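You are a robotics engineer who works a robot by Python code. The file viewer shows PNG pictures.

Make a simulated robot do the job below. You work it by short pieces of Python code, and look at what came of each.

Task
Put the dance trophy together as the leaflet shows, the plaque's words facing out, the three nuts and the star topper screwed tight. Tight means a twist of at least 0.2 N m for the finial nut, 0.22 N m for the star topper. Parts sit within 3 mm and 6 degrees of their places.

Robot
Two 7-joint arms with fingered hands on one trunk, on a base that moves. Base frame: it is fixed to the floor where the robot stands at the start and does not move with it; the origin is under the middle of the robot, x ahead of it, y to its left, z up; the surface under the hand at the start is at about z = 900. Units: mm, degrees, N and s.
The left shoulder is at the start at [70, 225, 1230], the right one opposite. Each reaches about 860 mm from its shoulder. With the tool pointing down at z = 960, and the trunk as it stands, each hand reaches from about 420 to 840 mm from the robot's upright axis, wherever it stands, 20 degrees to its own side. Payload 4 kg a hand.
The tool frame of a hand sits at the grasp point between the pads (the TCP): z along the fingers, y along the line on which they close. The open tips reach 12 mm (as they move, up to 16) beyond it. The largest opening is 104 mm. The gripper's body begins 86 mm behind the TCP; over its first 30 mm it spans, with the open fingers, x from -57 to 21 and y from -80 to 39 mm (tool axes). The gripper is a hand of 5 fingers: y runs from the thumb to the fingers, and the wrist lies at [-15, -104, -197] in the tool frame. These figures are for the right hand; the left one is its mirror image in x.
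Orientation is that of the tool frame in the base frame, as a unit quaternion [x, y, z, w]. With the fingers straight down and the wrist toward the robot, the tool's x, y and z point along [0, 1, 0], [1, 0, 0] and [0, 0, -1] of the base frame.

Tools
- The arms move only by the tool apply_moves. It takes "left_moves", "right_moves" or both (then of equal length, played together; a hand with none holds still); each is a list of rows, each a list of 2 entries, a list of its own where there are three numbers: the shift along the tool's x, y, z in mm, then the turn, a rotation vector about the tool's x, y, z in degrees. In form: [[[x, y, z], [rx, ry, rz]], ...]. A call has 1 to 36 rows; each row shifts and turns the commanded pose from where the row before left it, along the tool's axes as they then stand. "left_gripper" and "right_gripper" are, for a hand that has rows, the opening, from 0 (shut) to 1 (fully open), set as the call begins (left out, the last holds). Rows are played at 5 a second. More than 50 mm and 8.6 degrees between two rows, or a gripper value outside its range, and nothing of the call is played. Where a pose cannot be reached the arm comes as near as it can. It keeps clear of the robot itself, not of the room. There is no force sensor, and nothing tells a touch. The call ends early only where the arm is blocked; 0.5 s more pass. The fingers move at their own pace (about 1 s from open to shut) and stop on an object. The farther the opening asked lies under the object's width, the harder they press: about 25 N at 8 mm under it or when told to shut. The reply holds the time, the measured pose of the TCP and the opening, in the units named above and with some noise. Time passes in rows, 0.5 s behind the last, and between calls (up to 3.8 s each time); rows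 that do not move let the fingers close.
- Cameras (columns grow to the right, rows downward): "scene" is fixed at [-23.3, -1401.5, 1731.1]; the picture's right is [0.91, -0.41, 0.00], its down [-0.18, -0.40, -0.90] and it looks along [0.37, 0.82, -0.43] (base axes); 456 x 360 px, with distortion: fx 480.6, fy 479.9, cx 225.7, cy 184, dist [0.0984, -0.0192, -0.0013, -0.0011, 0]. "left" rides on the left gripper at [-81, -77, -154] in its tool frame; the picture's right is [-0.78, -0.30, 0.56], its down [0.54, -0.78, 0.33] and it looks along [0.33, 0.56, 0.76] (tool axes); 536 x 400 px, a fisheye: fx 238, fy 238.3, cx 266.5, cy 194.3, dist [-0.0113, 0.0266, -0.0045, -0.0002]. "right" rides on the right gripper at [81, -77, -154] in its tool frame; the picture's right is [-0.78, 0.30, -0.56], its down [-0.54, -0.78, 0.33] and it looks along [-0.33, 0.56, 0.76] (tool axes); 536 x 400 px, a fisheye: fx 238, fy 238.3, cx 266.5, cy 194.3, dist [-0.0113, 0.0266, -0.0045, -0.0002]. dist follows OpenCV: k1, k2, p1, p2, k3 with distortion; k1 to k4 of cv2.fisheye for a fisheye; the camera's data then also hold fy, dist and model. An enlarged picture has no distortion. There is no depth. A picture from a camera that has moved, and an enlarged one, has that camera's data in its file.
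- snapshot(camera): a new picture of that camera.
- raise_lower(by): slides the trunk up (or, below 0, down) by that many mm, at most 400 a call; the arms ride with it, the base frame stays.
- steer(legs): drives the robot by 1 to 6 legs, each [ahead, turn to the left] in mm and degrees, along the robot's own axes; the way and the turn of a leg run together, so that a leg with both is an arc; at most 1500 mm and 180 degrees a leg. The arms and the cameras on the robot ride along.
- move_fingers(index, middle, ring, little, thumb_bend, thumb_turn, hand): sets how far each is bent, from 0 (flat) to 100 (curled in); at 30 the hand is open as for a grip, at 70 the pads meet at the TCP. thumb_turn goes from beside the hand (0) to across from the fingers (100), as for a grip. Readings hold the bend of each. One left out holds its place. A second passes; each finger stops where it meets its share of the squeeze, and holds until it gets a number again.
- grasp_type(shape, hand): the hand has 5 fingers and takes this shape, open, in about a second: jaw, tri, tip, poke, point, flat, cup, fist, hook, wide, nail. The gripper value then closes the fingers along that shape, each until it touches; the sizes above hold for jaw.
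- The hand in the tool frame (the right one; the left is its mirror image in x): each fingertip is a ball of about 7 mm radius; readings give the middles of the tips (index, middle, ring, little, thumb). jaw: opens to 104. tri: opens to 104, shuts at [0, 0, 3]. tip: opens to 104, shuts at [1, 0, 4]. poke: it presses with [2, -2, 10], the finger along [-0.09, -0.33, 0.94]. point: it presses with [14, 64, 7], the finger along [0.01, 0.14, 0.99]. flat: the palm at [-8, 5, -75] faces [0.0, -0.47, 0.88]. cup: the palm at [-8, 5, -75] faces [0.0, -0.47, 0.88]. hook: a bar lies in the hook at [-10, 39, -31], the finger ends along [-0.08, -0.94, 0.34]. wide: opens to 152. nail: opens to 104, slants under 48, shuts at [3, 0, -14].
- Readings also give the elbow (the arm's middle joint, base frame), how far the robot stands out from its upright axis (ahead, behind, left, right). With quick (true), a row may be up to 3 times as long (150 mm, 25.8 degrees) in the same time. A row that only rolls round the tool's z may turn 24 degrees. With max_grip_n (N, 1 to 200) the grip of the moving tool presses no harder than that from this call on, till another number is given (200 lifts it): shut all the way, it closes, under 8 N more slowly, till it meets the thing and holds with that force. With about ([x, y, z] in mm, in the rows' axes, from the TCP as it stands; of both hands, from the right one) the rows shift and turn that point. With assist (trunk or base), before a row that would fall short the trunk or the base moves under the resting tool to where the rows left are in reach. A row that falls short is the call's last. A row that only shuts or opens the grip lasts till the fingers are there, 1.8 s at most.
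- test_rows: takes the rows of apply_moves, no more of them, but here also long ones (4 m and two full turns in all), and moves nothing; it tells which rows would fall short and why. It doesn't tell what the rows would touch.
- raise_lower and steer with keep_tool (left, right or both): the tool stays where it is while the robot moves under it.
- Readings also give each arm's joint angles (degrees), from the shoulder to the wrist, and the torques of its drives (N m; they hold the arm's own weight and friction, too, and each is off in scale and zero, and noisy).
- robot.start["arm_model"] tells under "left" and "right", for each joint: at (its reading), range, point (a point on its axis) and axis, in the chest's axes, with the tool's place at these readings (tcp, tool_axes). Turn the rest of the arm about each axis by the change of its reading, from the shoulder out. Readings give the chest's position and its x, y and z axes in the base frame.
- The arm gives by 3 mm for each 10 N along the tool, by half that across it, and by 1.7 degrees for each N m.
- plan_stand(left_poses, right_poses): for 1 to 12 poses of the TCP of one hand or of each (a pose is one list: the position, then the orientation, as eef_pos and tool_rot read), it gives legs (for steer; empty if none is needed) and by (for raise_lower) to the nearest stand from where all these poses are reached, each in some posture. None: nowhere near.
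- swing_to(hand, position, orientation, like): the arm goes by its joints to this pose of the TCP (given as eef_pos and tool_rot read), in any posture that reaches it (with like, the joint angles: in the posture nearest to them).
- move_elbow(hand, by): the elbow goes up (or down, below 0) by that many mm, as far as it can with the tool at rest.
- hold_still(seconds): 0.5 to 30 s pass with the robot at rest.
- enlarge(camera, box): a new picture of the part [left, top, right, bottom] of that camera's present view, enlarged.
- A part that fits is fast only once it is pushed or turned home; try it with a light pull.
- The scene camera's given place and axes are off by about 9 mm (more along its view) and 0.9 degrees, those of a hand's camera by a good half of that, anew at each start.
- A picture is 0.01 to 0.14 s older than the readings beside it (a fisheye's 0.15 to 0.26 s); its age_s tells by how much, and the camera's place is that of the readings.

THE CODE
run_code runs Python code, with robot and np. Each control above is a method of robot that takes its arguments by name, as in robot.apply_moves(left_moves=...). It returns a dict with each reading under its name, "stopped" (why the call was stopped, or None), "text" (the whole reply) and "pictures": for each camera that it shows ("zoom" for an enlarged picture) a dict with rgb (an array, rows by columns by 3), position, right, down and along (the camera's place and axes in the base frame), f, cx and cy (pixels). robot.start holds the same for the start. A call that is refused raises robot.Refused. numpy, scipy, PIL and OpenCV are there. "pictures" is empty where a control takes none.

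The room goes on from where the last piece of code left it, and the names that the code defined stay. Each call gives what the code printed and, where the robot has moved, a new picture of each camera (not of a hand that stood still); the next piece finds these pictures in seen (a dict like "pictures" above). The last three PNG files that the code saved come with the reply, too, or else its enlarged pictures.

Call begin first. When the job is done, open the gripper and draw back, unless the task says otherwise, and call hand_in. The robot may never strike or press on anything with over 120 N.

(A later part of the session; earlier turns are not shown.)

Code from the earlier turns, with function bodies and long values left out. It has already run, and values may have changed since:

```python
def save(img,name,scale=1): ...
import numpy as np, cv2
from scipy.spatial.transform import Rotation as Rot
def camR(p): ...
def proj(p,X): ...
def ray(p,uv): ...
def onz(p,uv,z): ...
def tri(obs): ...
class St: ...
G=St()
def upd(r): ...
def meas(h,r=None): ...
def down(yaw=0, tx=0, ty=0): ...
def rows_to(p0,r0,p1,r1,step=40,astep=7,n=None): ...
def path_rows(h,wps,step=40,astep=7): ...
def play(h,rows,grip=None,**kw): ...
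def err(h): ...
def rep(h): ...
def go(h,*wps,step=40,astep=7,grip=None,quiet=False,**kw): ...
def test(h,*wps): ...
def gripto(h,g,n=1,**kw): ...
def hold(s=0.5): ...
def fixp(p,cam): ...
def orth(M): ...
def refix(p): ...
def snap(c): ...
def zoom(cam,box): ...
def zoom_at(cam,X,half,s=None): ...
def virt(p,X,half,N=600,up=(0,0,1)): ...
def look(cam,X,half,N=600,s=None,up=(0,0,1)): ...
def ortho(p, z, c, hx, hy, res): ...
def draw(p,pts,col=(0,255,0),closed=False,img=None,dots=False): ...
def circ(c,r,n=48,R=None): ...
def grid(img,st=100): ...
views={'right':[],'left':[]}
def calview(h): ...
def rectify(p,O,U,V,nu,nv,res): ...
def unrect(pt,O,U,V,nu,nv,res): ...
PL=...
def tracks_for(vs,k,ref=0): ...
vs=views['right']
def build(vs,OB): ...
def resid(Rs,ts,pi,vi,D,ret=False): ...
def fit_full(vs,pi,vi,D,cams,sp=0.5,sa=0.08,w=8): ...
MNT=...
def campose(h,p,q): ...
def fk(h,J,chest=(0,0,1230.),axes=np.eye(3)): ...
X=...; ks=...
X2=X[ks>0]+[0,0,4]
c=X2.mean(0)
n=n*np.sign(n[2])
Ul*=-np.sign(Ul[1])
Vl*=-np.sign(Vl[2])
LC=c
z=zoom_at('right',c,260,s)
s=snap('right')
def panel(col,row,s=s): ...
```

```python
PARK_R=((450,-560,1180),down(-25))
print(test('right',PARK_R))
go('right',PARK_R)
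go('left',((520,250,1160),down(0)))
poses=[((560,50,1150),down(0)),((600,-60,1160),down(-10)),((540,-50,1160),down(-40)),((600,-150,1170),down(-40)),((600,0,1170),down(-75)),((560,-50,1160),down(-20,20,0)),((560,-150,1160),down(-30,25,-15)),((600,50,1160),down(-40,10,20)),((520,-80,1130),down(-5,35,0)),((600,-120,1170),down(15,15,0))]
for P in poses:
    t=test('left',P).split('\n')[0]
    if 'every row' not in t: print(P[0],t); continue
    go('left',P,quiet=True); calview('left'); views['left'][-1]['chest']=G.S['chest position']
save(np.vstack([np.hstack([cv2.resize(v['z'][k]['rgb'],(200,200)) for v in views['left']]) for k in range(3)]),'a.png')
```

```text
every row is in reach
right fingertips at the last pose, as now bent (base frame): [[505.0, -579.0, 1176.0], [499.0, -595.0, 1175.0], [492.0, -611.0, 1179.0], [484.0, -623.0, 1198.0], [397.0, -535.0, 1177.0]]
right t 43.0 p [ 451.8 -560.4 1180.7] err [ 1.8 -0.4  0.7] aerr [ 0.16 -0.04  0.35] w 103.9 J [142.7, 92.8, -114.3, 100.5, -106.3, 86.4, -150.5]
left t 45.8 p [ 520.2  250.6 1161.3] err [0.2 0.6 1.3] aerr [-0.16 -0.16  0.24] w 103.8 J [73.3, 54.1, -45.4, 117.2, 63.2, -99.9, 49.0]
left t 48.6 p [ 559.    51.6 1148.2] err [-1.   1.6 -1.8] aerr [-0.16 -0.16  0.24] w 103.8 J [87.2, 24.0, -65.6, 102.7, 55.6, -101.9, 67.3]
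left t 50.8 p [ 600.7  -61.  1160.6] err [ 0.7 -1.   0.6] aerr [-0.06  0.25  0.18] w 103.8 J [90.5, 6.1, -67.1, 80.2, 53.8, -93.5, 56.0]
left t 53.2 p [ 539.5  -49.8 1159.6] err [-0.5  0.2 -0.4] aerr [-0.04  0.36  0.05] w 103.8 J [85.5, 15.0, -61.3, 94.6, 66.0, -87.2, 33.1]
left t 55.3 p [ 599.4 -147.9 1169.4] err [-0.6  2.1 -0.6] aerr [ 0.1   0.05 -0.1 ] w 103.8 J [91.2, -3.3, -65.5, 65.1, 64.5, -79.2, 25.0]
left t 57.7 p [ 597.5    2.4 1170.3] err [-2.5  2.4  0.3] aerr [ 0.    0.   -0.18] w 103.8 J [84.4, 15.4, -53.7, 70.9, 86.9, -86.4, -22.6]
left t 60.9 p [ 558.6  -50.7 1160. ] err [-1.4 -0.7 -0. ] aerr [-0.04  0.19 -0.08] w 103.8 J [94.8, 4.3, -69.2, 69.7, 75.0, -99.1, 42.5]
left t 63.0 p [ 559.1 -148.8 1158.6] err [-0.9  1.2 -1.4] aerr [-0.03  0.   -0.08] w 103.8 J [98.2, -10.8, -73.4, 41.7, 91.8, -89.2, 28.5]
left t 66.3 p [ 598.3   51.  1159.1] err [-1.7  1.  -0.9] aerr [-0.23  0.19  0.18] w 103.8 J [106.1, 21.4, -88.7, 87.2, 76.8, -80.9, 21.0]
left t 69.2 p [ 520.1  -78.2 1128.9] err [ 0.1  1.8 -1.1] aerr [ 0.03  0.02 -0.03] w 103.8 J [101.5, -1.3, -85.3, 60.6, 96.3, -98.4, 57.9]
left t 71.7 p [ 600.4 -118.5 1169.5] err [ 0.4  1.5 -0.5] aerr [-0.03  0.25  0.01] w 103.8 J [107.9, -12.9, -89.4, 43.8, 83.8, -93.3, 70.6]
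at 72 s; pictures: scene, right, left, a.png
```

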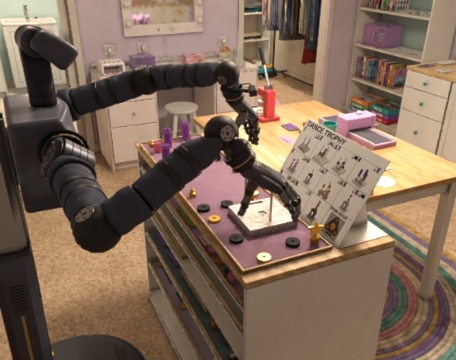

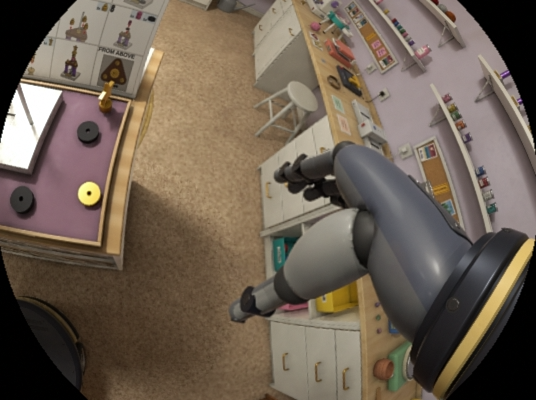

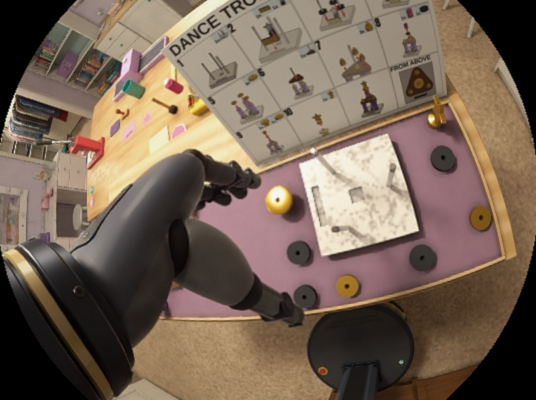

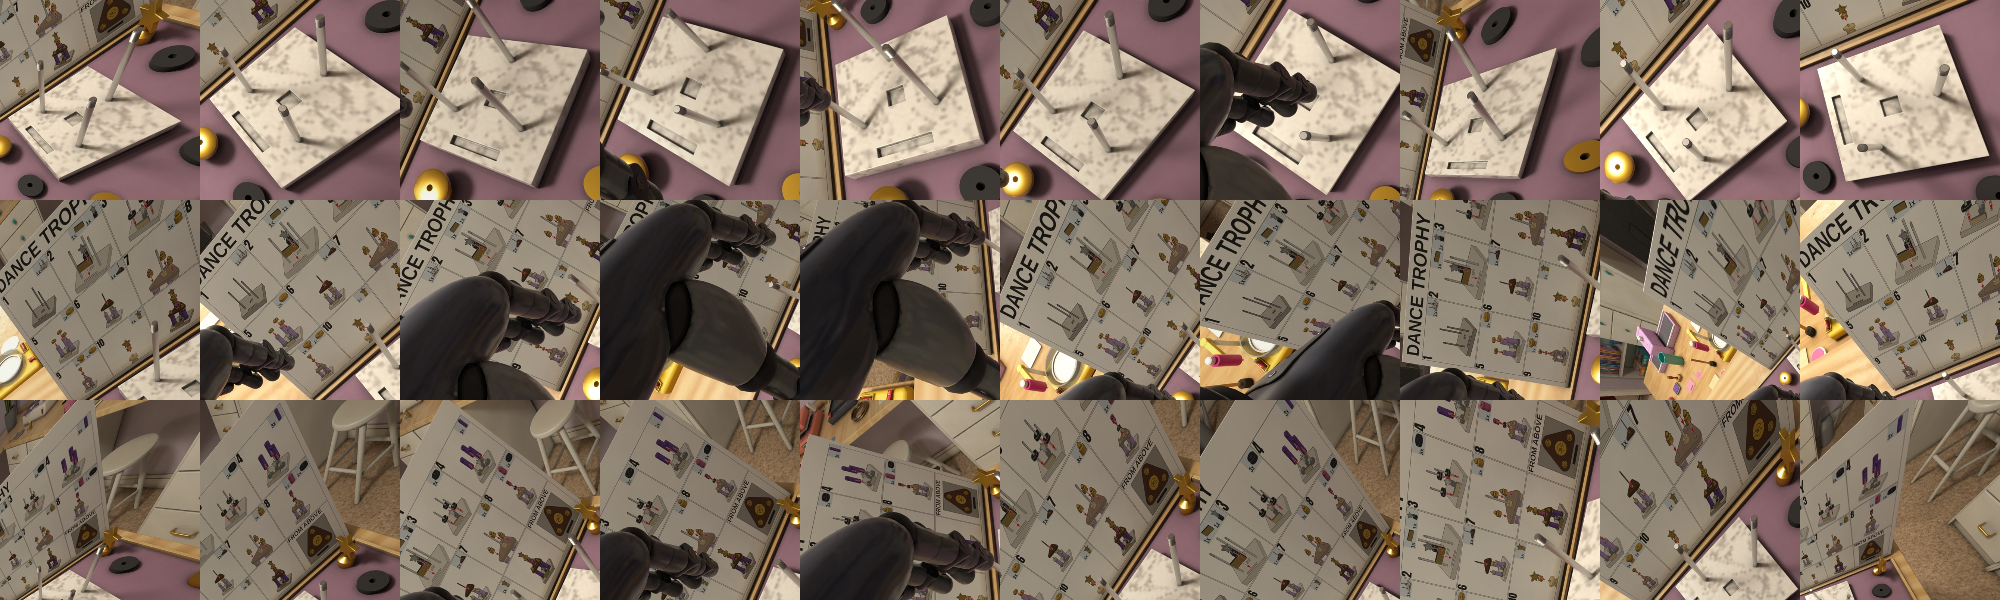

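```python
allv=views['right']+views['left']
print([v['chest'] for v in views['left']])
for v in allv:
    for z in v['z']: refix(z)
for v in views['left']: print(fk('left',v['J'],(0,0,1234.2))[0]-v['pose'][0])
PL[0]=(np.array([655,-175,934.]),)+PL[0][1:]
PL[1]=(LC+Ul*(-120),Ul,Vl,560,640,0.45); PL[2]=(LC+Ul*(100),Ul,Vl,560,640,0.45)
OB=[]
for k in range(3):
    o,ims=tracks_for(allv,k,ref=[17,5,5][k]); OB+=o
o,ims=tracks_for(allv,0,ref=0); OB+=o
pi,vi,D=build(allv,OB)
def best_pose(h,v):
    p1,q1=v['pose']; 
    qc=Rot.from_matrix(orth(v['s']['R_raw']).T@MNT[h][1]); p2=v['s']['pos_raw']-qc.apply(MNT[h][0])
    p3,q3=fk(h,v['J'],(0,0,1234.2))
    q=Rot.concatenate([q1,qc,q3]).mean()
    return (p1+p2+p3)/3,q
vs2=[]
for v in allv:
    v2=dict(v); s=dict(v['s']); h=s['cam']; s['R_raw'],s['pos_raw']=campose(h,*best_pose(h,v)); v2['s']=s; vs2.append(v2)
x,X,PS=fit_full(vs2,pi,vi,D,['right','left'],sp=0.35,sa=0.05)
ks=np.array([k for k,o in OB]); print('marble z',np.percentile(X[ks==0,2],[10,50,90]))
```

```text
[[0.5, -0.7, 1230.3], [0.5, -0.8, 1230.3], [0.4, -0.6, 1230.3], [0.7, -0.1, 1236.8], [0.6, -0.7, 1235.1], [0.4, -0.1, 1233.5], [0.6, -0.6, 1236.1], [1.1, -1.6, 1231.1], [1.1, -1.8, 1231.5], [1.1, -1.9, 1231.5]]
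[-0.47  0.7   5.3 ]
[-0.23  0.91  5.45]
[ 0.19 -0.08  5.07]
[-0.12  1.05 -1.63]
[ 0.31 -0.7  -1.37]
[0.34 1.56 0.66]
[-0.26  0.27 -1.52]
[-0.75 -0.1   4.25]
[-0.67  0.08  4.8 ]
[-0.27  0.78  4.24]
0 {0: 77, 1: 54, 2: 44, 3: 84, 4: 64, 5: 46, 6: 77, 7: 40, 8: 78, 9: 56, 10: 77, 11: 61, 12: 85, 13: 61, 14: 80, 15: 50, 16: 54, 17: 125, 18: 70} 87
1 {0: 149, 1: 154, 2: 152, 3: 149, 4: 112, 5: 195, 6: 156, 7: 134, 8: 96, 9: 151, 10: 143, 11: 92, 12: 30, 13: 36, 14: 146, 15: 84, 16: 152, 17: 148, 18: 157} 157
numpy/lib/_function_base_impl.py:3065: RuntimeWarning: invalid value encountered in divide
  c /= stddev[:, None]
numpy/lib/_function_base_impl.py:3066: RuntimeWarning: invalid value encountered in divide
  c /= stddev[None, :]
2 {0: 156, 1: 210, 2: 112, 3: 212, 4: 199, 5: 377, 6: 212, 7: 217, 8: 213, 9: 220, 10: 215, 11: 209, 12: 195, 13: 126, 14: 175, 15: 213, 16: 193, 17: 93, 18: 218} 223
0 {0: 101, 1: 36, 2: 36, 3: 54, 4: 40, 5: 37, 6: 47, 7: 34, 8: 44, 9: 36, 10: 53, 11: 42, 12: 70, 13: 38, 14: 49, 15: 30, 16: 33, 17: 57, 18: 42} 59
cal [[ 0.21  0.17  0.45 -1.07  2.75  9.53]
 [-0.02 -0.53  0.41 -1.44 -1.76  7.13]] sd [0.03 0.03 0.04 0.25 0.24 0.32 0.03 0.03 0.03 0.27 0.23 0.31] median res 0.05048894758350951
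right [ 0.03 -0.01  0.03 -0.16 -0.17  0.1 ]  meas-cmd [-0.1  0.2 -0.8]
right [-0.05  0.11 -0.05  0.48 -0.22 -0.1 ]  meas-cmd [-2.2 -1.8 -0.7]
right [-0.01 -0.02  0.03 -0.3  -0.05  0.16]  meas-cmd [-0.2 -0.1  0. ]
right [-0.04  0.03  0.    0.41 -0.13 -0.25]  meas-cmd [ 0.1  0.3 -0.1]
right [-0.01  0.05 -0.   -0.44  0.16  0.33]  meas-cmd [ 0.4 -0.7 -0.9]
right [ 0.06 -0.03 -0.03 -0.08  0.55  0.23]  meas-cmd [ 0.5 -0.3 -1. ]
right [ 0.03  0.05 -0.04  0.27  0.11 -0.39]  meas-cmd [ 1.4  0.1 -2.3]
right [ 0.07 -0.09  0.08 -0.43 -0.41  0.06]  meas-cmd [ 1.3  0.2 -2.1]
right [ 0.02  0.02 -0.01  0.17  0.02 -0.19]  meas-cmd [ 2.4  1.3 -1. ]
left [ 0.03  0.06 -0.03  0.32  0.   -0.11]  meas-cmd [-1.   1.6 -1.8]
left [ 0.05  0.02 -0.01 -0.29 -0.19 -1.03]  meas-cmd [ 0.7 -1.   0.6]
left [ 0.03 -0.05  0.01 -0.43  0.05 -0.92]  meas-cmd [-0.5  0.2 -0.4]
left [-0.02 -0.01 -0.03  0.21  0.25  1.04]  meas-cmd [-0.6  2.1 -0.6]
left [ 0.05  0.01  0.01  0.11 -0.83  1.12]  meas-cmd [-2.5  2.4  0.3]
left [-0.01 -0.07  0.06  0.33  0.44  0.16]  meas-cmd [-1.4 -0.7 -0. ]
left [-0.05 -0.03  0.04 -0.04  0.85  1.45]  meas-cmd [-0.9  1.2 -1.4]
left [-0.01 -0.02  0.06 -0.04 -0.08 -0.38]  meas-cmd [-1.7  1.  -0.9]
left [-0.03  0.07  0.02 -0.26  0.13 -0.68]  meas-cmd [ 0.1  1.8 -1.1]
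left [-0.04 -0.06 -0.05  0.19 -0.47 -0.58]  meas-cmd [ 0.4  1.5 -0.5]
marble z [932.98 933.93 934.25]
at 72 s; pictures: none, as the robot has not moved
```

```python
def best_pose(h,v):
    p1,q1=v['pose']; 
    qc=Rot.from_matrix(orth(v['s']['R_raw']).T@MNT[h][1]); p2=v['s']['pos_raw']-qc.apply(MNT[h][0])
    p3,q3=fk(h,v['J'],(0.3,-0.2,v.get('chest',[0,0,1234.2])[2]))
    q=Rot.concatenate([q1,qc,q3]).mean()
    return (p1+p2+p3)/3,q
vs2=[]
for v in allv:
    v2=dict(v); s=dict(v['s']); h=s['cam']; s['R_raw'],s['pos_raw']=campose(h,*best_pose(h,v)); v2['s']=s; vs2.append(v2)
x,X,PS=fit_full(vs2,pi,vi,D,['right','left'],sp=0.35,sa=0.05)
print('marble z',np.percentile(X[ks==0,2],[10,50,90]))
G.cal['right']=(np.radians(x[0:3]),x[3:6]); G.cal['left']=(np.radians(x[6:9]),x[9:12])
for i,v in enumerate(allv):
    for z in v['z']+[v['s']]:
        z['right'],z['down'],z['along']=PS[0][i]; z['position']=PS[1][i]
ZM=float(np.median(X[ks==0,2]))
ims=[ortho(v['z'][0],ZM,(655,-175),100,100,0.2) for v in allv]
med=np.median(np.array([im/np.median(im[200:800,200:800].reshape(-1,3),axis=0)*180 for im in ims]),axis=0).clip(0,255).astype(np.uint8)
save(grid(med),'a.png')
import pickle; pickle.dump((allv,G.cal,X,ks),open('/workdir/cal.pkl','wb'))
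```

```text
cal [[ 0.22  0.15  0.45 -1.29  2.69  9.61]
 [-0.04 -0.54  0.42 -1.76 -1.65  6.94]] sd [0.03 0.03 0.04 0.25 0.24 0.32 0.03 0.03 0.03 0.27 0.23 0.31] median res 0.05040983359375417
right [ 0.02 -0.01  0.04 -0.18 -0.12  0.09]  meas-cmd [-0.1  0.2 -0.8]
right [-0.05  0.12 -0.04  0.48 -0.25 -0.09]  meas-cmd [-2.2 -1.8 -0.7]
right [-0.02 -0.01  0.04 -0.31 -0.09  0.14]  meas-cmd [-0.2 -0.1  0. ]
right [-0.05  0.02  0.01  0.37 -0.07 -0.28]  meas-cmd [ 0.1  0.3 -0.1]
right [-0.02  0.03  0.   -0.45  0.26  0.33]  meas-cmd [ 0.4 -0.7 -0.9]
right [ 0.06 -0.03 -0.04 -0.05  0.51  0.26]  meas-cmd [ 0.5 -0.3 -1. ]
right [ 0.02  0.05 -0.05  0.32  0.09 -0.46]  meas-cmd [ 1.4  0.1 -2.3]
right [ 0.06 -0.08  0.07 -0.42 -0.4   0.1 ]  meas-cmd [ 1.3  0.2 -2.1]
right [ 0.01  0.01 -0.02  0.24  0.02 -0.25]  meas-cmd [ 2.4  1.3 -1. ]
left [ 0.02  0.06 -0.03  0.4  -0.01  0.57]  meas-cmd [-1.   1.6 -1.8]
left [ 0.04  0.01 -0.01 -0.24 -0.24 -0.28]  meas-cmd [ 0.7 -1.   0.6]
left [ 0.03 -0.06  0.01 -0.5   0.04 -0.2 ]  meas-cmd [-0.5  0.2 -0.4]
left [-0.01 -0.   -0.02  0.22  0.18 -0.2 ]  meas-cmd [-0.6  2.1 -0.6]
left [ 0.05 -0.    0.01  0.02 -0.7   0.36]  meas-cmd [-2.5  2.4  0.3]
left [-0.01 -0.06  0.05  0.29  0.43 -0.1 ]  meas-cmd [-1.4 -0.7 -0. ]
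left [-0.05 -0.02  0.03 -0.11  0.78  0.47]  meas-cmd [-0.9  1.2 -1.4]
left [-0.02 -0.04  0.06 -0.04  0.04  0.02]  meas-cmd [-1.7  1.  -0.9]
left [-0.03  0.07  0.01 -0.35  0.07 -0.31]  meas-cmd [ 0.1  1.8 -1.1]
left [-0.05 -0.05 -0.05  0.28 -0.54 -0.18]  meas-cmd [ 0.4  1.5 -0.5]
marble z [932.61 933.6  933.91]
at 72 s; pictures: a.png
```

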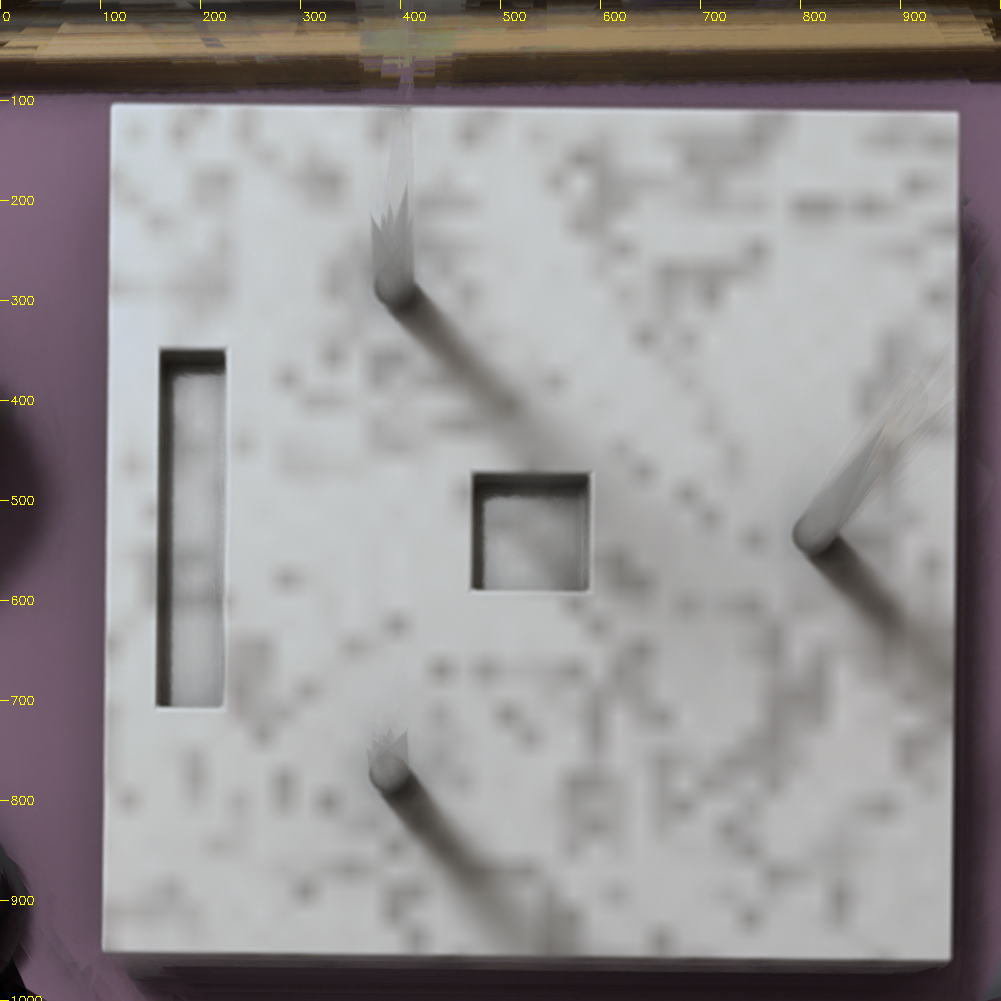

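```python
src4=r'''
def pose_now(h,s=None):
    s=s or snap(h)
    v=dict(s=s,pose=meas(h),J=G.S[h+'_joint angles'],chest=G.S['chest position'])
    p1,q1=v['pose']
    qc=Rot.from_matrix(orth(s['R_raw']).T@MNT[h][1]); p2=s['pos_raw']-qc.apply(MNT[h][0])
    p3,q3=fk(h,v['J'],np.array([G.chest_xy[0],G.chest_xy[1],v['chest'][2]]),G.chest_axes)
    if np.linalg.norm(p3-p1)>3.5: return (p1+p2)/2,Rot.concatenate([q1,qc]).mean()
    return (p1+p2+p3)/3,Rot.concatenate([q1,qc,q3]).mean()
G.chest_xy=(0.3,-0.2); G.chest_axes=np.eye(3)
def setpose(pic,h,p,q):
    pic['R_raw'],pic['pos_raw']=campose(h,p,q); pic['tool']=(p,q); return refix(pic)
class View:
    # all pictures of one hand camera at the present resting pose
    def __init__(s,h):
        s.h=h; s.s=snap(h); s.pics=[s.s]
        if h!='scene': s.set(*pose_now(h,s.s))
    def set(s,p,q):
        s.p,s.q=p,q
        for z in s.pics: setpose(z,s.h,p,q)
    def zoom(s,X,half):
        z=zoom_at(s.h,X,half,s.s); s.pics.append(z)
        if s.h!='scene': setpose(z,s.h,s.p,s.q)
        return z
    def look(s,X,half,N=600,up=(0,0,1)):
        z=s.zoom(X,half*1.15); q=virt(z,X,half,N,up); q['src']=z; return q
'''
open('/workdir/view.py','w').write(src4); exec(src4)
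BC=np.array([648.6,-181.25,933.8]); BY=-0.66
RB=Rot.from_euler('z',BY,degrees=True)
def B(x,y,z=0): return BC+RB.apply([x,y,z])
ROD={'A':B(48.5,28),'B':B(-48.5,28),'C':B(0,-56)}
print(ROD)
V=View('left'); Vr=View('right'); Vs=View('scene')
rows=[]
for vv,half in [(V,25),(Vr,25)]:
    ims=[]
    for k in 'ABC':
        q=vv.look(ROD[k]+[0,0,125],half,500); im=q['rgb'].copy()
        for dz in [110,120,130,140]: draw(q,circ(ROD[k]+[0,0,dz],4),img=im,closed=True)
        ims.append(im)
    rows.append(np.hstack(ims))
save(np.vstack(rows),'a.png')
```

```text
{'A': array([ 697.42, -153.81,  933.8 ]), 'B': array([ 600.43, -152.69,  933.8 ]), 'C': array([ 647.95, -237.25,  933.8 ])}
Traceback (most recent call last):
  File "code18", line 40, in <module>
    q=vv.look(ROD[k]+[0,0,125],half,500); im=q['rgb'].copy()
Refused: -27 is not a number from 0 to 536
at 72 s; pictures: 218_zoom.png, 219_zoom.png, 220_zoom.png
```

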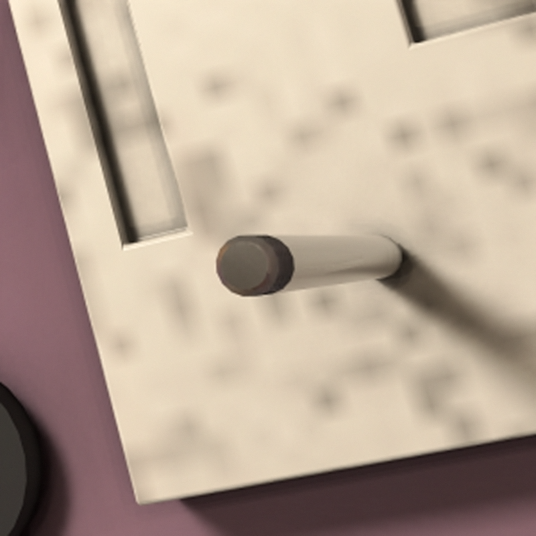

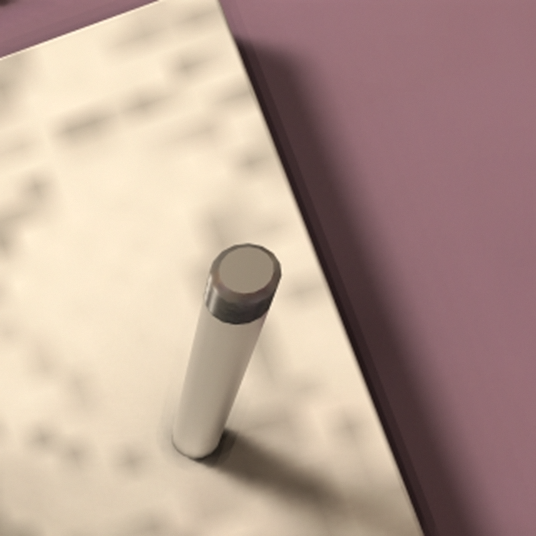

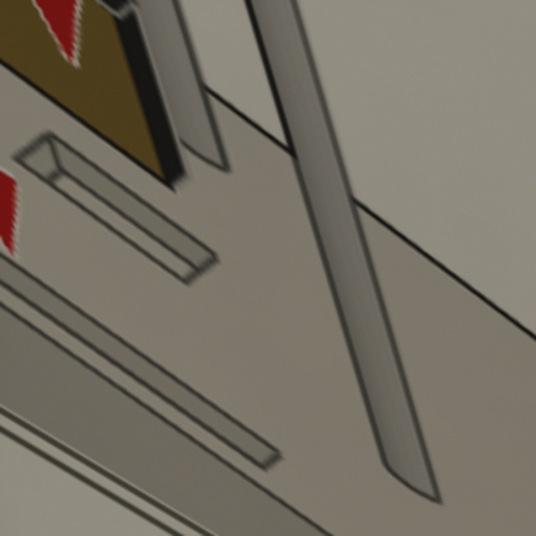

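```python
rows=[]
for k,idx in [('A',[1,5,9,13]),('B',[1,2,7,16]),('C',[2,7,10,12])]:
    ims=[]
    for i in idx:
        q=virt(allv[i]['z'][0],ROD[k]+[0,0,122],14,420); im=q['rgb'].copy()
        draw(q,circ(ROD[k]+[0,0,126],3),img=im,closed=True)
        draw(q,circ(ROD[k]+[0,0,112],4),img=im,closed=True,col=(255,0,0))
        ims.append(im)
    rows.append(np.hstack(ims))
save(np.vstack(rows),'a.png')
ims=[]
for k in 'ABC':
    q=Vs.look(ROD[k]+[0,0,65],80,500); ims.append(q['rgb'])
save(np.hstack(ims),'b.png')
```

```text
at 72 s; pictures: a.png, b.png
```

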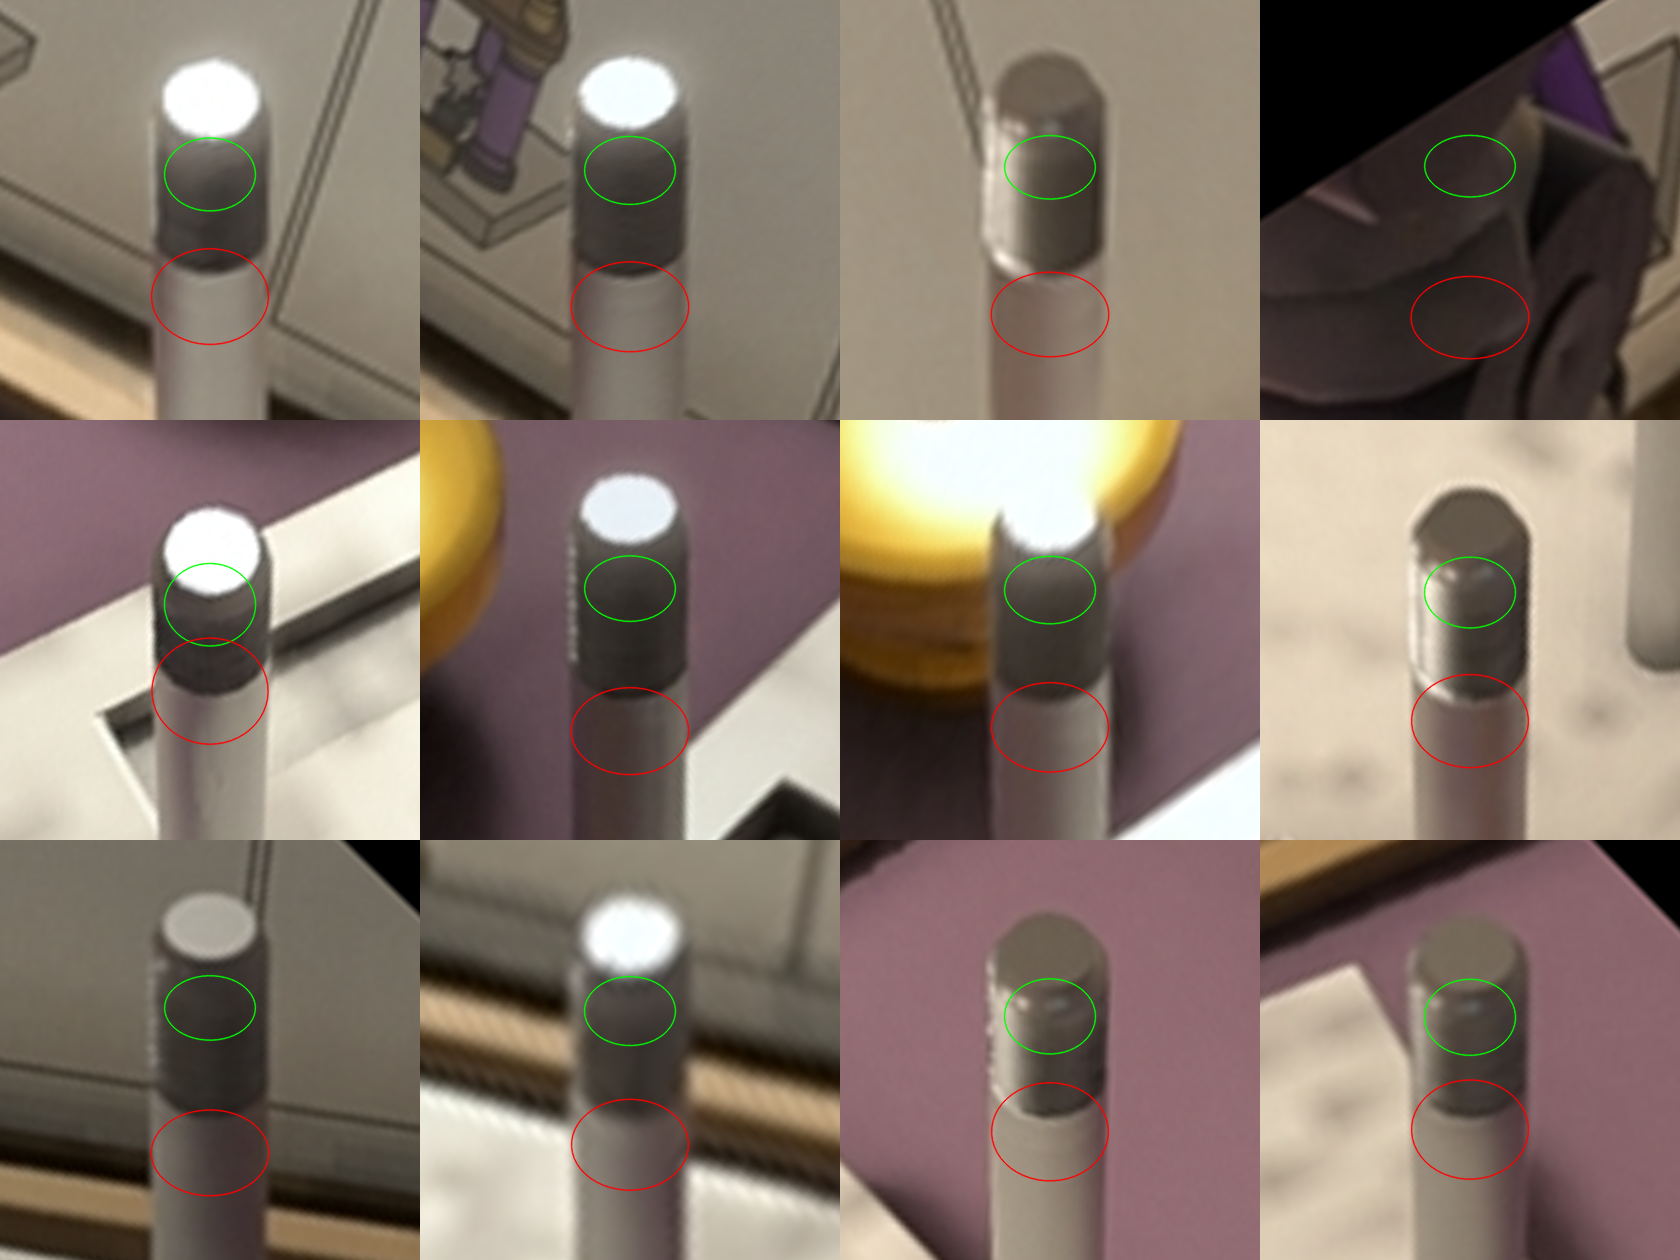

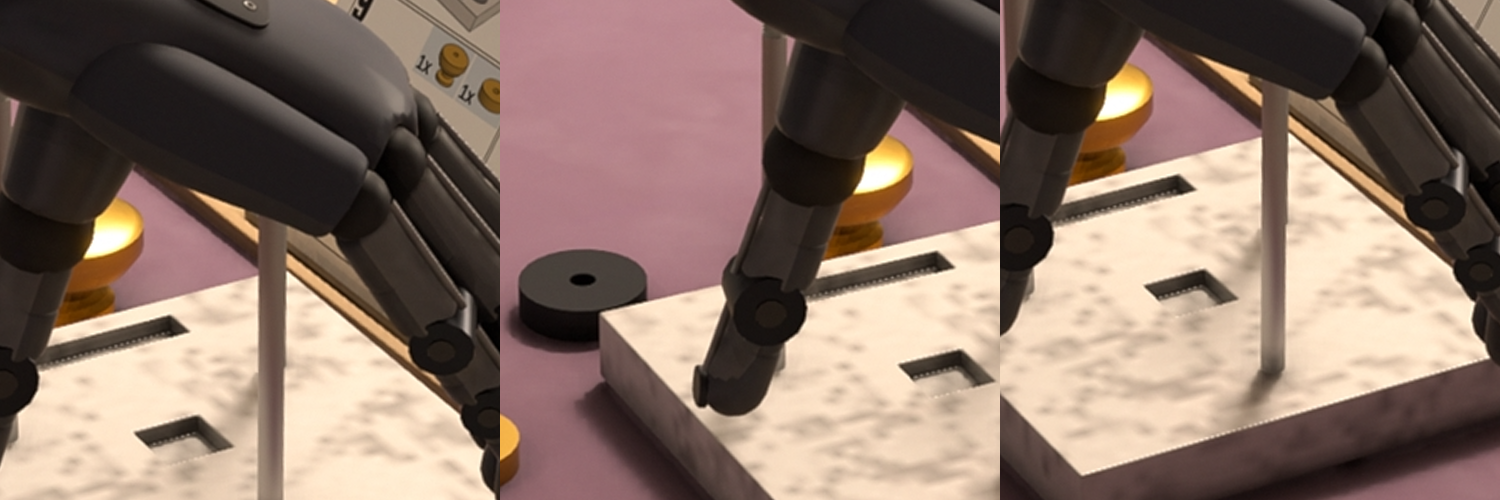

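```python
src5=r'''
from scipy.ndimage import map_coordinates
from scipy.optimize import least_squares
def feat(p):
    if '_f' not in p: p['_f']=cv2.GaussianBlur(np.sqrt(p['rgb'].astype(np.float32)+4)*16,(0,0),0.9)
    return p['_f']
def edge_search(p,P,T,rng_mm,minstr=2.0):
    # P points, T tangents (3D); returns image pts, normals, strengths
    uv=proj(p,P); t=proj(p,P+T*0.1)-uv; t/=np.linalg.norm(t,axis=1,keepdims=True)+1e-12; n=np.stack([t[:,1],-t[:,0]],1)
    d=P-p['position']; d/=np.linalg.norm(d,axis=1,keepdims=True); w=np.cross(d,T); w/=np.linalg.norm(w,axis=1,keepdims=True)+1e-12
    sc=np.abs(((proj(p,P+w*0.1)-uv)*n).sum(1))*10   # px per mm
    ss=np.linspace(-1,1,41); R=np.maximum(rng_mm*sc,2.5)
    S=uv[:,None,:]+n[:,None,:]*(R[:,None]*ss)[...,None]
    f=feat(p); g=0
    for c in range(3):
        a=S+n[:,None,:]*0.7; b=S-n[:,None,:]*0.7
        g=g+(map_coordinates(f[...,c],[a[...,1],a[...,0]],order=1,mode='nearest')-map_coordinates(f[...,c],[b[...,1],b[...,0]],order=1,mode='nearest'))**2
    g=np.sqrt(g); gw=g*(1-0.35*ss**2); j=np.clip(gw.argmax(1),1,39); i=np.arange(len(P))
    a,b,c=g[i,j-1],g[i,j],g[i,j+1]; off=np.clip(0.5*(a-c)/np.minimum(a-2*b+c,-1e-6),-1,1)
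    pos=(ss[j]+off*0.05)*R; H,W=f.shape[:2]
    ok=(b>minstr)&(j>1)&(j<39)&(uv[:,0]>3)&(uv[:,0]<W-4)&(uv[:,1]>3)&(uv[:,1]<H-4)
    return uv+n*pos[:,None],n,sc,ok,b
def fit_edges(pics,model,x0,free=None,rngs=(3,1.5,0.7),prior=None,minstr=2.0,verbose=True):
    # model(x,pic)->(P,T)
    x=np.array(x0,float); free=list(range(len(x))) if free is None else list(free)
    for rg in rngs:
        Ms=[]
        for p in pics:
            P,T,*m=model(x,p); e,n,sc,ok,b=edge_search(p,P,T,rg,minstr)
            if m: ok=ok&m[0]
            Ms.append((e,n,sc,ok))
        def f(y):
            xx=x.copy(); xx[free]=y; out=[]
            for p,(e,n,sc,ok) in zip(pics,Ms):
                P=model(xx,p)[0]; out.append((((proj(p,P)-e)*n).sum(1)/sc)[ok])
            if prior is not None: out.append(((xx-np.array(x0))/np.array(prior)*0.1)[free])
            return np.concatenate(out)
        o=least_squares(f,x[free],loss='cauchy',f_scale=max(0.1,rg*0.15)); x[free]=o.x
    r=np.abs(o.fun)
    if verbose: print('fit',x,'n',len(r),'inl',round(float((r<0.25).mean()),2),'med',round(float(np.median(r)),3))
    return x
def circ_PT(c,r,n=72,R=None):
    a=np.linspace(0,2*np.pi,n,endpoint=False); E=np.stack([np.cos(a),np.sin(a),0*a],-1); T=np.stack([-np.sin(a),np.cos(a),0*a],-1)
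    if R is not None: E=R.apply(E); T=R.apply(T)
    return np.asarray(c,float)+r*E,T,E
def m_disc(x,p):  # cx,cy,cz,r,rh
    P,T,E=circ_PT(x[:3],x[3]); P2,T2,_=circ_PT(x[:3],x[4],36)
    return np.vstack([P,P2]),np.vstack([T,T2])
def show(p,model,x,img=None,col=(0,255,0)):
    o=model(x,p); P=o[0] if len(o)<3 else o[0][o[2]]
    img=p['rgb'].copy() if img is None else img
    for u in proj(p,P):
        if np.all(np.abs(u)<5000): cv2.circle(img,tuple(int(a) for a in np.round(u*16)),14,col,-1,cv2.LINE_AA,4)
    return img
'''
open('/workdir/fit.py','w').write(src5); exec(src5)
OBJ={'k1':(587,-35),'k2':(503,-33),'g1':(507,-115),'k3':(519,-252),'k4':(667,-340),'g2':(550,-372),'cup':(690,-28),'top':(735,-360)}
ZL={}
def grab(V,keys):
    for k in keys:
        try: ZL.setdefault(k,[]).append(V.zoom([*OBJ[k],920],42))
        except Exception as e: print(k,'no view')
grab(V,OBJ)
go('left',((540,80,1130),down(0))); hold(0.5); V2=View('left'); grab(V2,['k1','k2','g1','k3','cup'])
go('right',((560,-380,1130),down(0))); hold(0.5); V3=View('right'); grab(V3,OBJ)
save(np.vstack([np.hstack([ortho(ZL[k][i],916,OBJ[k],36,36,0.3) for k in OBJ]) for i in [0,-1]]),'a.png')
```

```text
left t 73.4 p [ 540.7   80.4 1130.3] err [0.7 0.4 0.3] aerr [-0.   -0.16 -0.32] w 103.8 J [109.0, 33.8, -94.9, 110.3, 70.4, -81.3, 78.4]
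right t 75.6 p [ 560.4 -380.2 1130. ] err [ 0.4 -0.2  0. ] aerr [-0.    0.16  0.16] w 103.9 J [127.2, 70.5, -118.7, 102.5, -96.4, 62.2, -146.7]
at 76 s; pictures: scene, right, left, a.png
```

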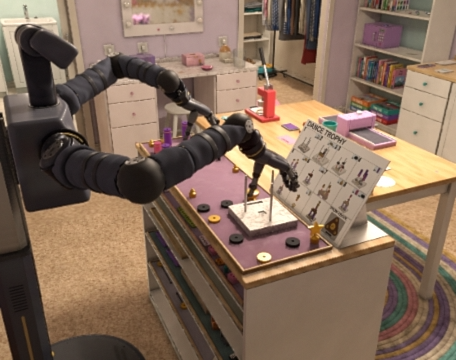

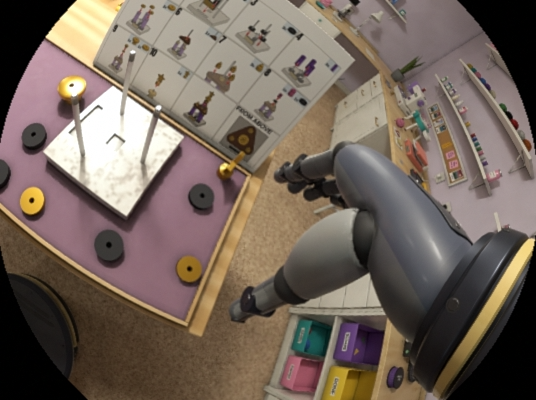

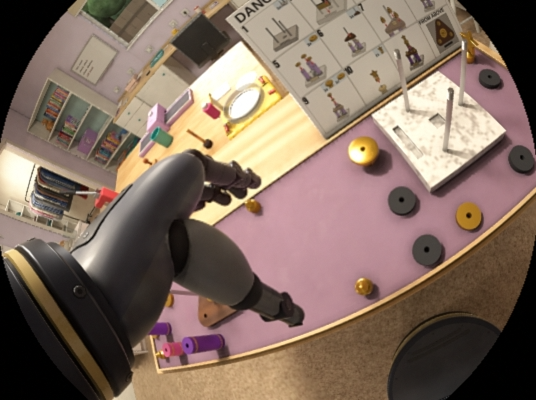

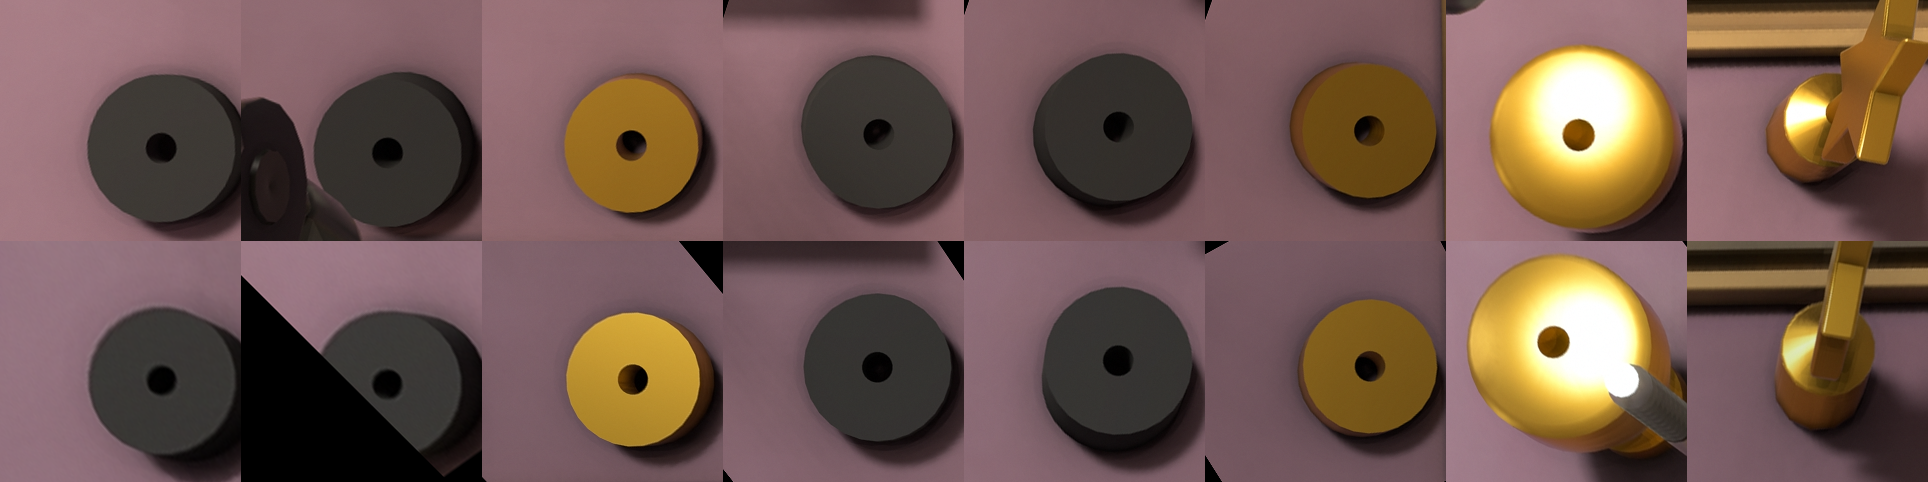

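```python
init={'k1':(161,148),'k2':(387-241,152),'g1':(631-482,145),'k3':(878-723,134),'k4':(1118-964,126),'g2':(1369-1205,130)}
POS={}
for k,(u,v) in init.items():
    c=[OBJ[k][0]+36-v*0.3,OBJ[k][1]+36-u*0.3,916,22 if k[0]=='k' else 20,4.5]
    print(k,end=' '); POS[k]=fit_edges(ZL[k],m_disc,c,rngs=(1.5,1,0.6))
def m_bot(c,r):
    def m(x,p):
        P,T,E=circ_PT([c[0],c[1],x[0]],r); d=p['position']-P; d[:,2]=0; d/=np.linalg.norm(d,axis=1,keepdims=True)
        return P,T,(E*d).sum(1)>0.3
    return m
for k in init:
    print(k,end=' '); fit_edges(ZL[k],m_bot(POS[k],POS[k][3]),[905],rngs=(2,1,0.6))
Xc,res=tri([(ZL['cup'][i],proj(ZL['cup'][i],[OBJ['cup'][0]+36-v*0.3,OBJ['cup'][1]+36-u*0.3,916])) for i,(u,v) in [(0,(1578-1446,134)),(-1,(1553-1446,341-241))]]); print(Xc,res)
def m_circ(x,p): return circ_PT(x[:3],x[3])[:2]
POS['cup']=fit_edges(ZL['cup'],m_circ,[*Xc,4.5],rngs=(1,0.6))
ims=[]
for k in ['k1','g1','k4','cup']:
    z=ZL[k][1]; q=virt(z,POS[k][:3]-[0,0,5],38,480)
    im=show(q,m_disc if k!='cup' else m_circ,POS[k]); 
    if k!='cup': show(q,m_bot(POS[k],POS[k][3]),[904],im,(255,0,0))
    ims.append(im)
save(np.hstack(ims),'a.png')
```

```text
k1 fit [578.8  -48.9  920.44  21.92   4.45] n 256 inl 0.6 med 0.111
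k2 fit [494.33 -42.78 920.93  21.91   4.45] n 259 inl 0.77 med 0.093
g1 fit [ 499.96 -124.3   918.83   19.89    4.48] n 262 inl 0.89 med 0.103
k3 fit [ 515.69 -261.9   921.06   21.89    4.49] n 259 inl 0.73 med 0.121
k4 fit [ 664.23 -348.63  920.52   21.89    4.48] n 156 inl 0.81 med 0.055
g2 fit [ 547.17 -383.74  919.21   19.88    4.48] n 174 inl 0.74 med 0.069
k1 fit [908.55] n 74 inl 0.38 med 0.327
k2 fit [906.27] n 58 inl 0.31 med 0.333
g1 fit [909.03] n 69 inl 0.77 med 0.113
k3 fit [909.53] n 66 inl 0.82 med 0.115
k4 fit [908.75] n 45 inl 0.78 med 0.067
g2 fit [909.19] n 44 inl 0.84 med 0.077
[680.95 -42.39 940.67] [1.01 1.01]
fit [680.66 -43.16 940.72   4.51] n 167 inl 0.62 med 0.099
at 76 s; pictures: a.png
```

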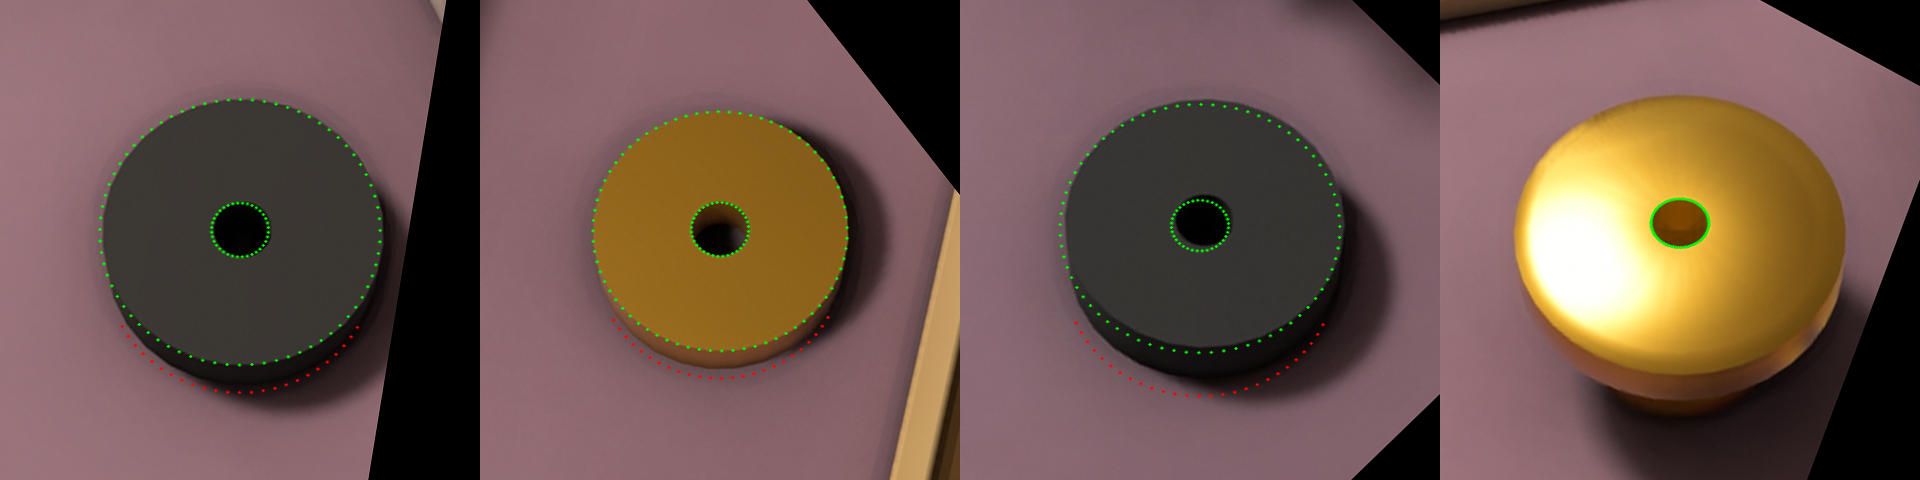

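```python
go('right',((450,-520,1180),down(-25)))
hold(0.5); Vs=View('scene')
pts={k:POS[k][:3] for k in POS}
for k in 'ABC': pts[k]=ROD[k]+[0,0,134]
pts['c1']=B(-85,-85); pts['c2']=B(85,-85); pts['c3']=B(-85,85)
zs=Vs.zoom([600,-200,960],230)
im=draw(zs,list(pts.values()),dots=True); save(grid(cv2.resize(im,None,fx=2.5,fy=2.5,interpolation=cv2.INTER_CUBIC)),'a.png')
for sh in ['tri','tip','nail','jaw']:
    r=upd(robot.grasp_type(shape=sh,hand='right')); print(sh,r['right_bend'],r['right_fingertips'],r['right_gripper_width'])
    for g in [0.45,0.25,0.08]:
        r=gripto('right',g,3); print('   ',g,r['right_bend'],r['right_fingertips'],r['right_gripper_width'])
```

```text
right t 77.6 p [ 451.4 -521.3 1179.2] err [ 1.4 -1.3 -0.8] aerr [ 0.03 -0.25  0.09] w 103.9 J [136.9, 92.1, -109.3, 107.6, -106.7, 87.4, -142.9]
tri [31.0, 30.0, 92.0, 93.0, 30.0, 97.0] [[8.5, 58.4, 3.5], [-8.5, 58.5, 3.7], [-25.0, -8.1, -50.5], [-37.4, -9.5, -56.9], [0.8, -59.6, 1.9]] 102.1
    0.45 [52.0, 52.0, 95.0, 96.0, 52.0, 100.0] [[9.5, 30.7, 3.5], [-9.2, 30.6, 3.7], [-25.1, -6.7, -56.9], [-35.4, -8.3, -61.8], [-0.3, -30.9, 3.3]] 46.8
    0.25 [60.0, 60.0, 95.0, 96.0, 61.0, 100.0] [[8.6, 19.8, 3.2], [-8.9, 20.1, 4.1], [-24.8, -7.5, -55.0], [-36.1, -7.6, -62.4], [-0.3, -21.3, 3.1]] 25.4
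    0.08 [67.0, 67.0, 95.0, 96.0, 67.0, 100.0] [[8.8, 11.2, 4.1], [-8.3, 10.5, 3.7], [-24.8, -7.5, -55.0], [-36.4, -7.6, -61.9], [0.5, -12.7, 4.2]] 7.3
tip [32.0, 92.0, 95.0, 96.0, 34.0, 98.0] [[1.7, 57.8, 2.0], [-9.0, -4.3, -45.7], [-24.8, -7.5, -55.0], [-36.4, -7.6, -61.9], [0.3, -58.8, 1.5]] 91.5
    0.45 [52.0, 93.0, 95.0, 96.0, 52.0, 100.0] [[-0.2, 30.7, 4.6], [-8.3, -3.8, -47.1], [-24.8, -7.5, -55.0], [-36.4, -7.6, -61.9], [-0.4, -31.5, 3.1]] 46.8
    0.25 [60.0, 93.0, 95.0, 96.0, 60.0, 100.0] [[-0.7, 19.9, 3.7], [-8.6, -4.1, -47.4], [-24.8, -7.5, -55.0], [-36.9, -7.7, -61.0], [-0.5, -21.3, 3.7]] 26.5
    0.08 [68.0, 93.0, 95.0, 97.0, 67.0, 100.0] [[1.0, 10.3, 3.6], [-9.1, -3.3, -48.1], [-24.5, -6.5, -56.5], [-35.6, -7.9, -63.1], [0.0, -11.3, 3.0]] 9.2
nail [32.0, 93.0, 95.0, 96.0, 33.0, 98.0] [[0.5, 54.2, 3.1], [-9.1, -2.7, -47.9], [-25.2, -7.2, -55.3], [-36.9, -8.1, -61.0], [0.1, -59.4, 1.3]] 95.6
    0.45 [61.0, 93.0, 95.0, 96.0, 39.0, 100.0] [[1.2, 29.9, -14.1], [-9.1, -2.7, -47.9], [-25.2, -7.2, -55.3], [-36.9, -8.1, -61.0], [0.6, -30.3, -15.5]] 46.5
    0.25 [71.0, 93.0, 95.0, 96.0, 50.0, 100.0] [[1.6, 19.9, -14.3], [-9.7, -4.1, -46.6], [-25.2, -7.2, -55.3], [-37.3, -8.3, -62.2], [2.4, -20.8, -14.9]] 26.6
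    0.08 [74.0, 93.0, 95.0, 96.0, 50.0, 100.0] [[2.7, 12.1, -14.2], [-9.7, -4.1, -46.6], [-25.2, -7.2, -55.3], [-35.7, -8.4, -62.0], [3.4, -11.7, -15.0]] 9.0
jaw [33.0, 36.0, 36.0, 39.0, 34.0, 98.0] [[4.7, 53.9, 4.2], [-9.8, 51.1, 4.8], [-28.5, 51.5, 1.9], [-43.2, 50.1, -16.1], [0.7, -57.9, 1.6]] 94.4
    0.45 [52.0, 52.0, 52.0, 52.0, 52.0, 100.0] [[6.2, 30.1, 4.2], [-10.8, 30.2, 4.0], [-26.6, 30.9, -0.2], [-41.9, 32.9, -12.7], [-0.6, -31.2, 2.9]] 47.0
    0.25 [60.0, 60.0, 60.0, 60.0, 60.0, 100.0] [[6.1, 19.7, 4.3], [-11.2, 19.9, 4.1], [-26.8, 21.5, 0.6], [-42.1, 23.4, -11.1], [-0.4, -21.8, 3.6]] 25.7
    0.08 [68.0, 66.0, 67.0, 67.0, 66.0, 100.0] [[6.7, 11.3, 3.6], [-10.4, 10.6, 3.9], [-27.5, 11.7, -0.1], [-43.0, 14.1, -12.7], [-0.3, -11.3, 2.2]] 9.1
at 103 s; pictures: scene, right, a.png
```

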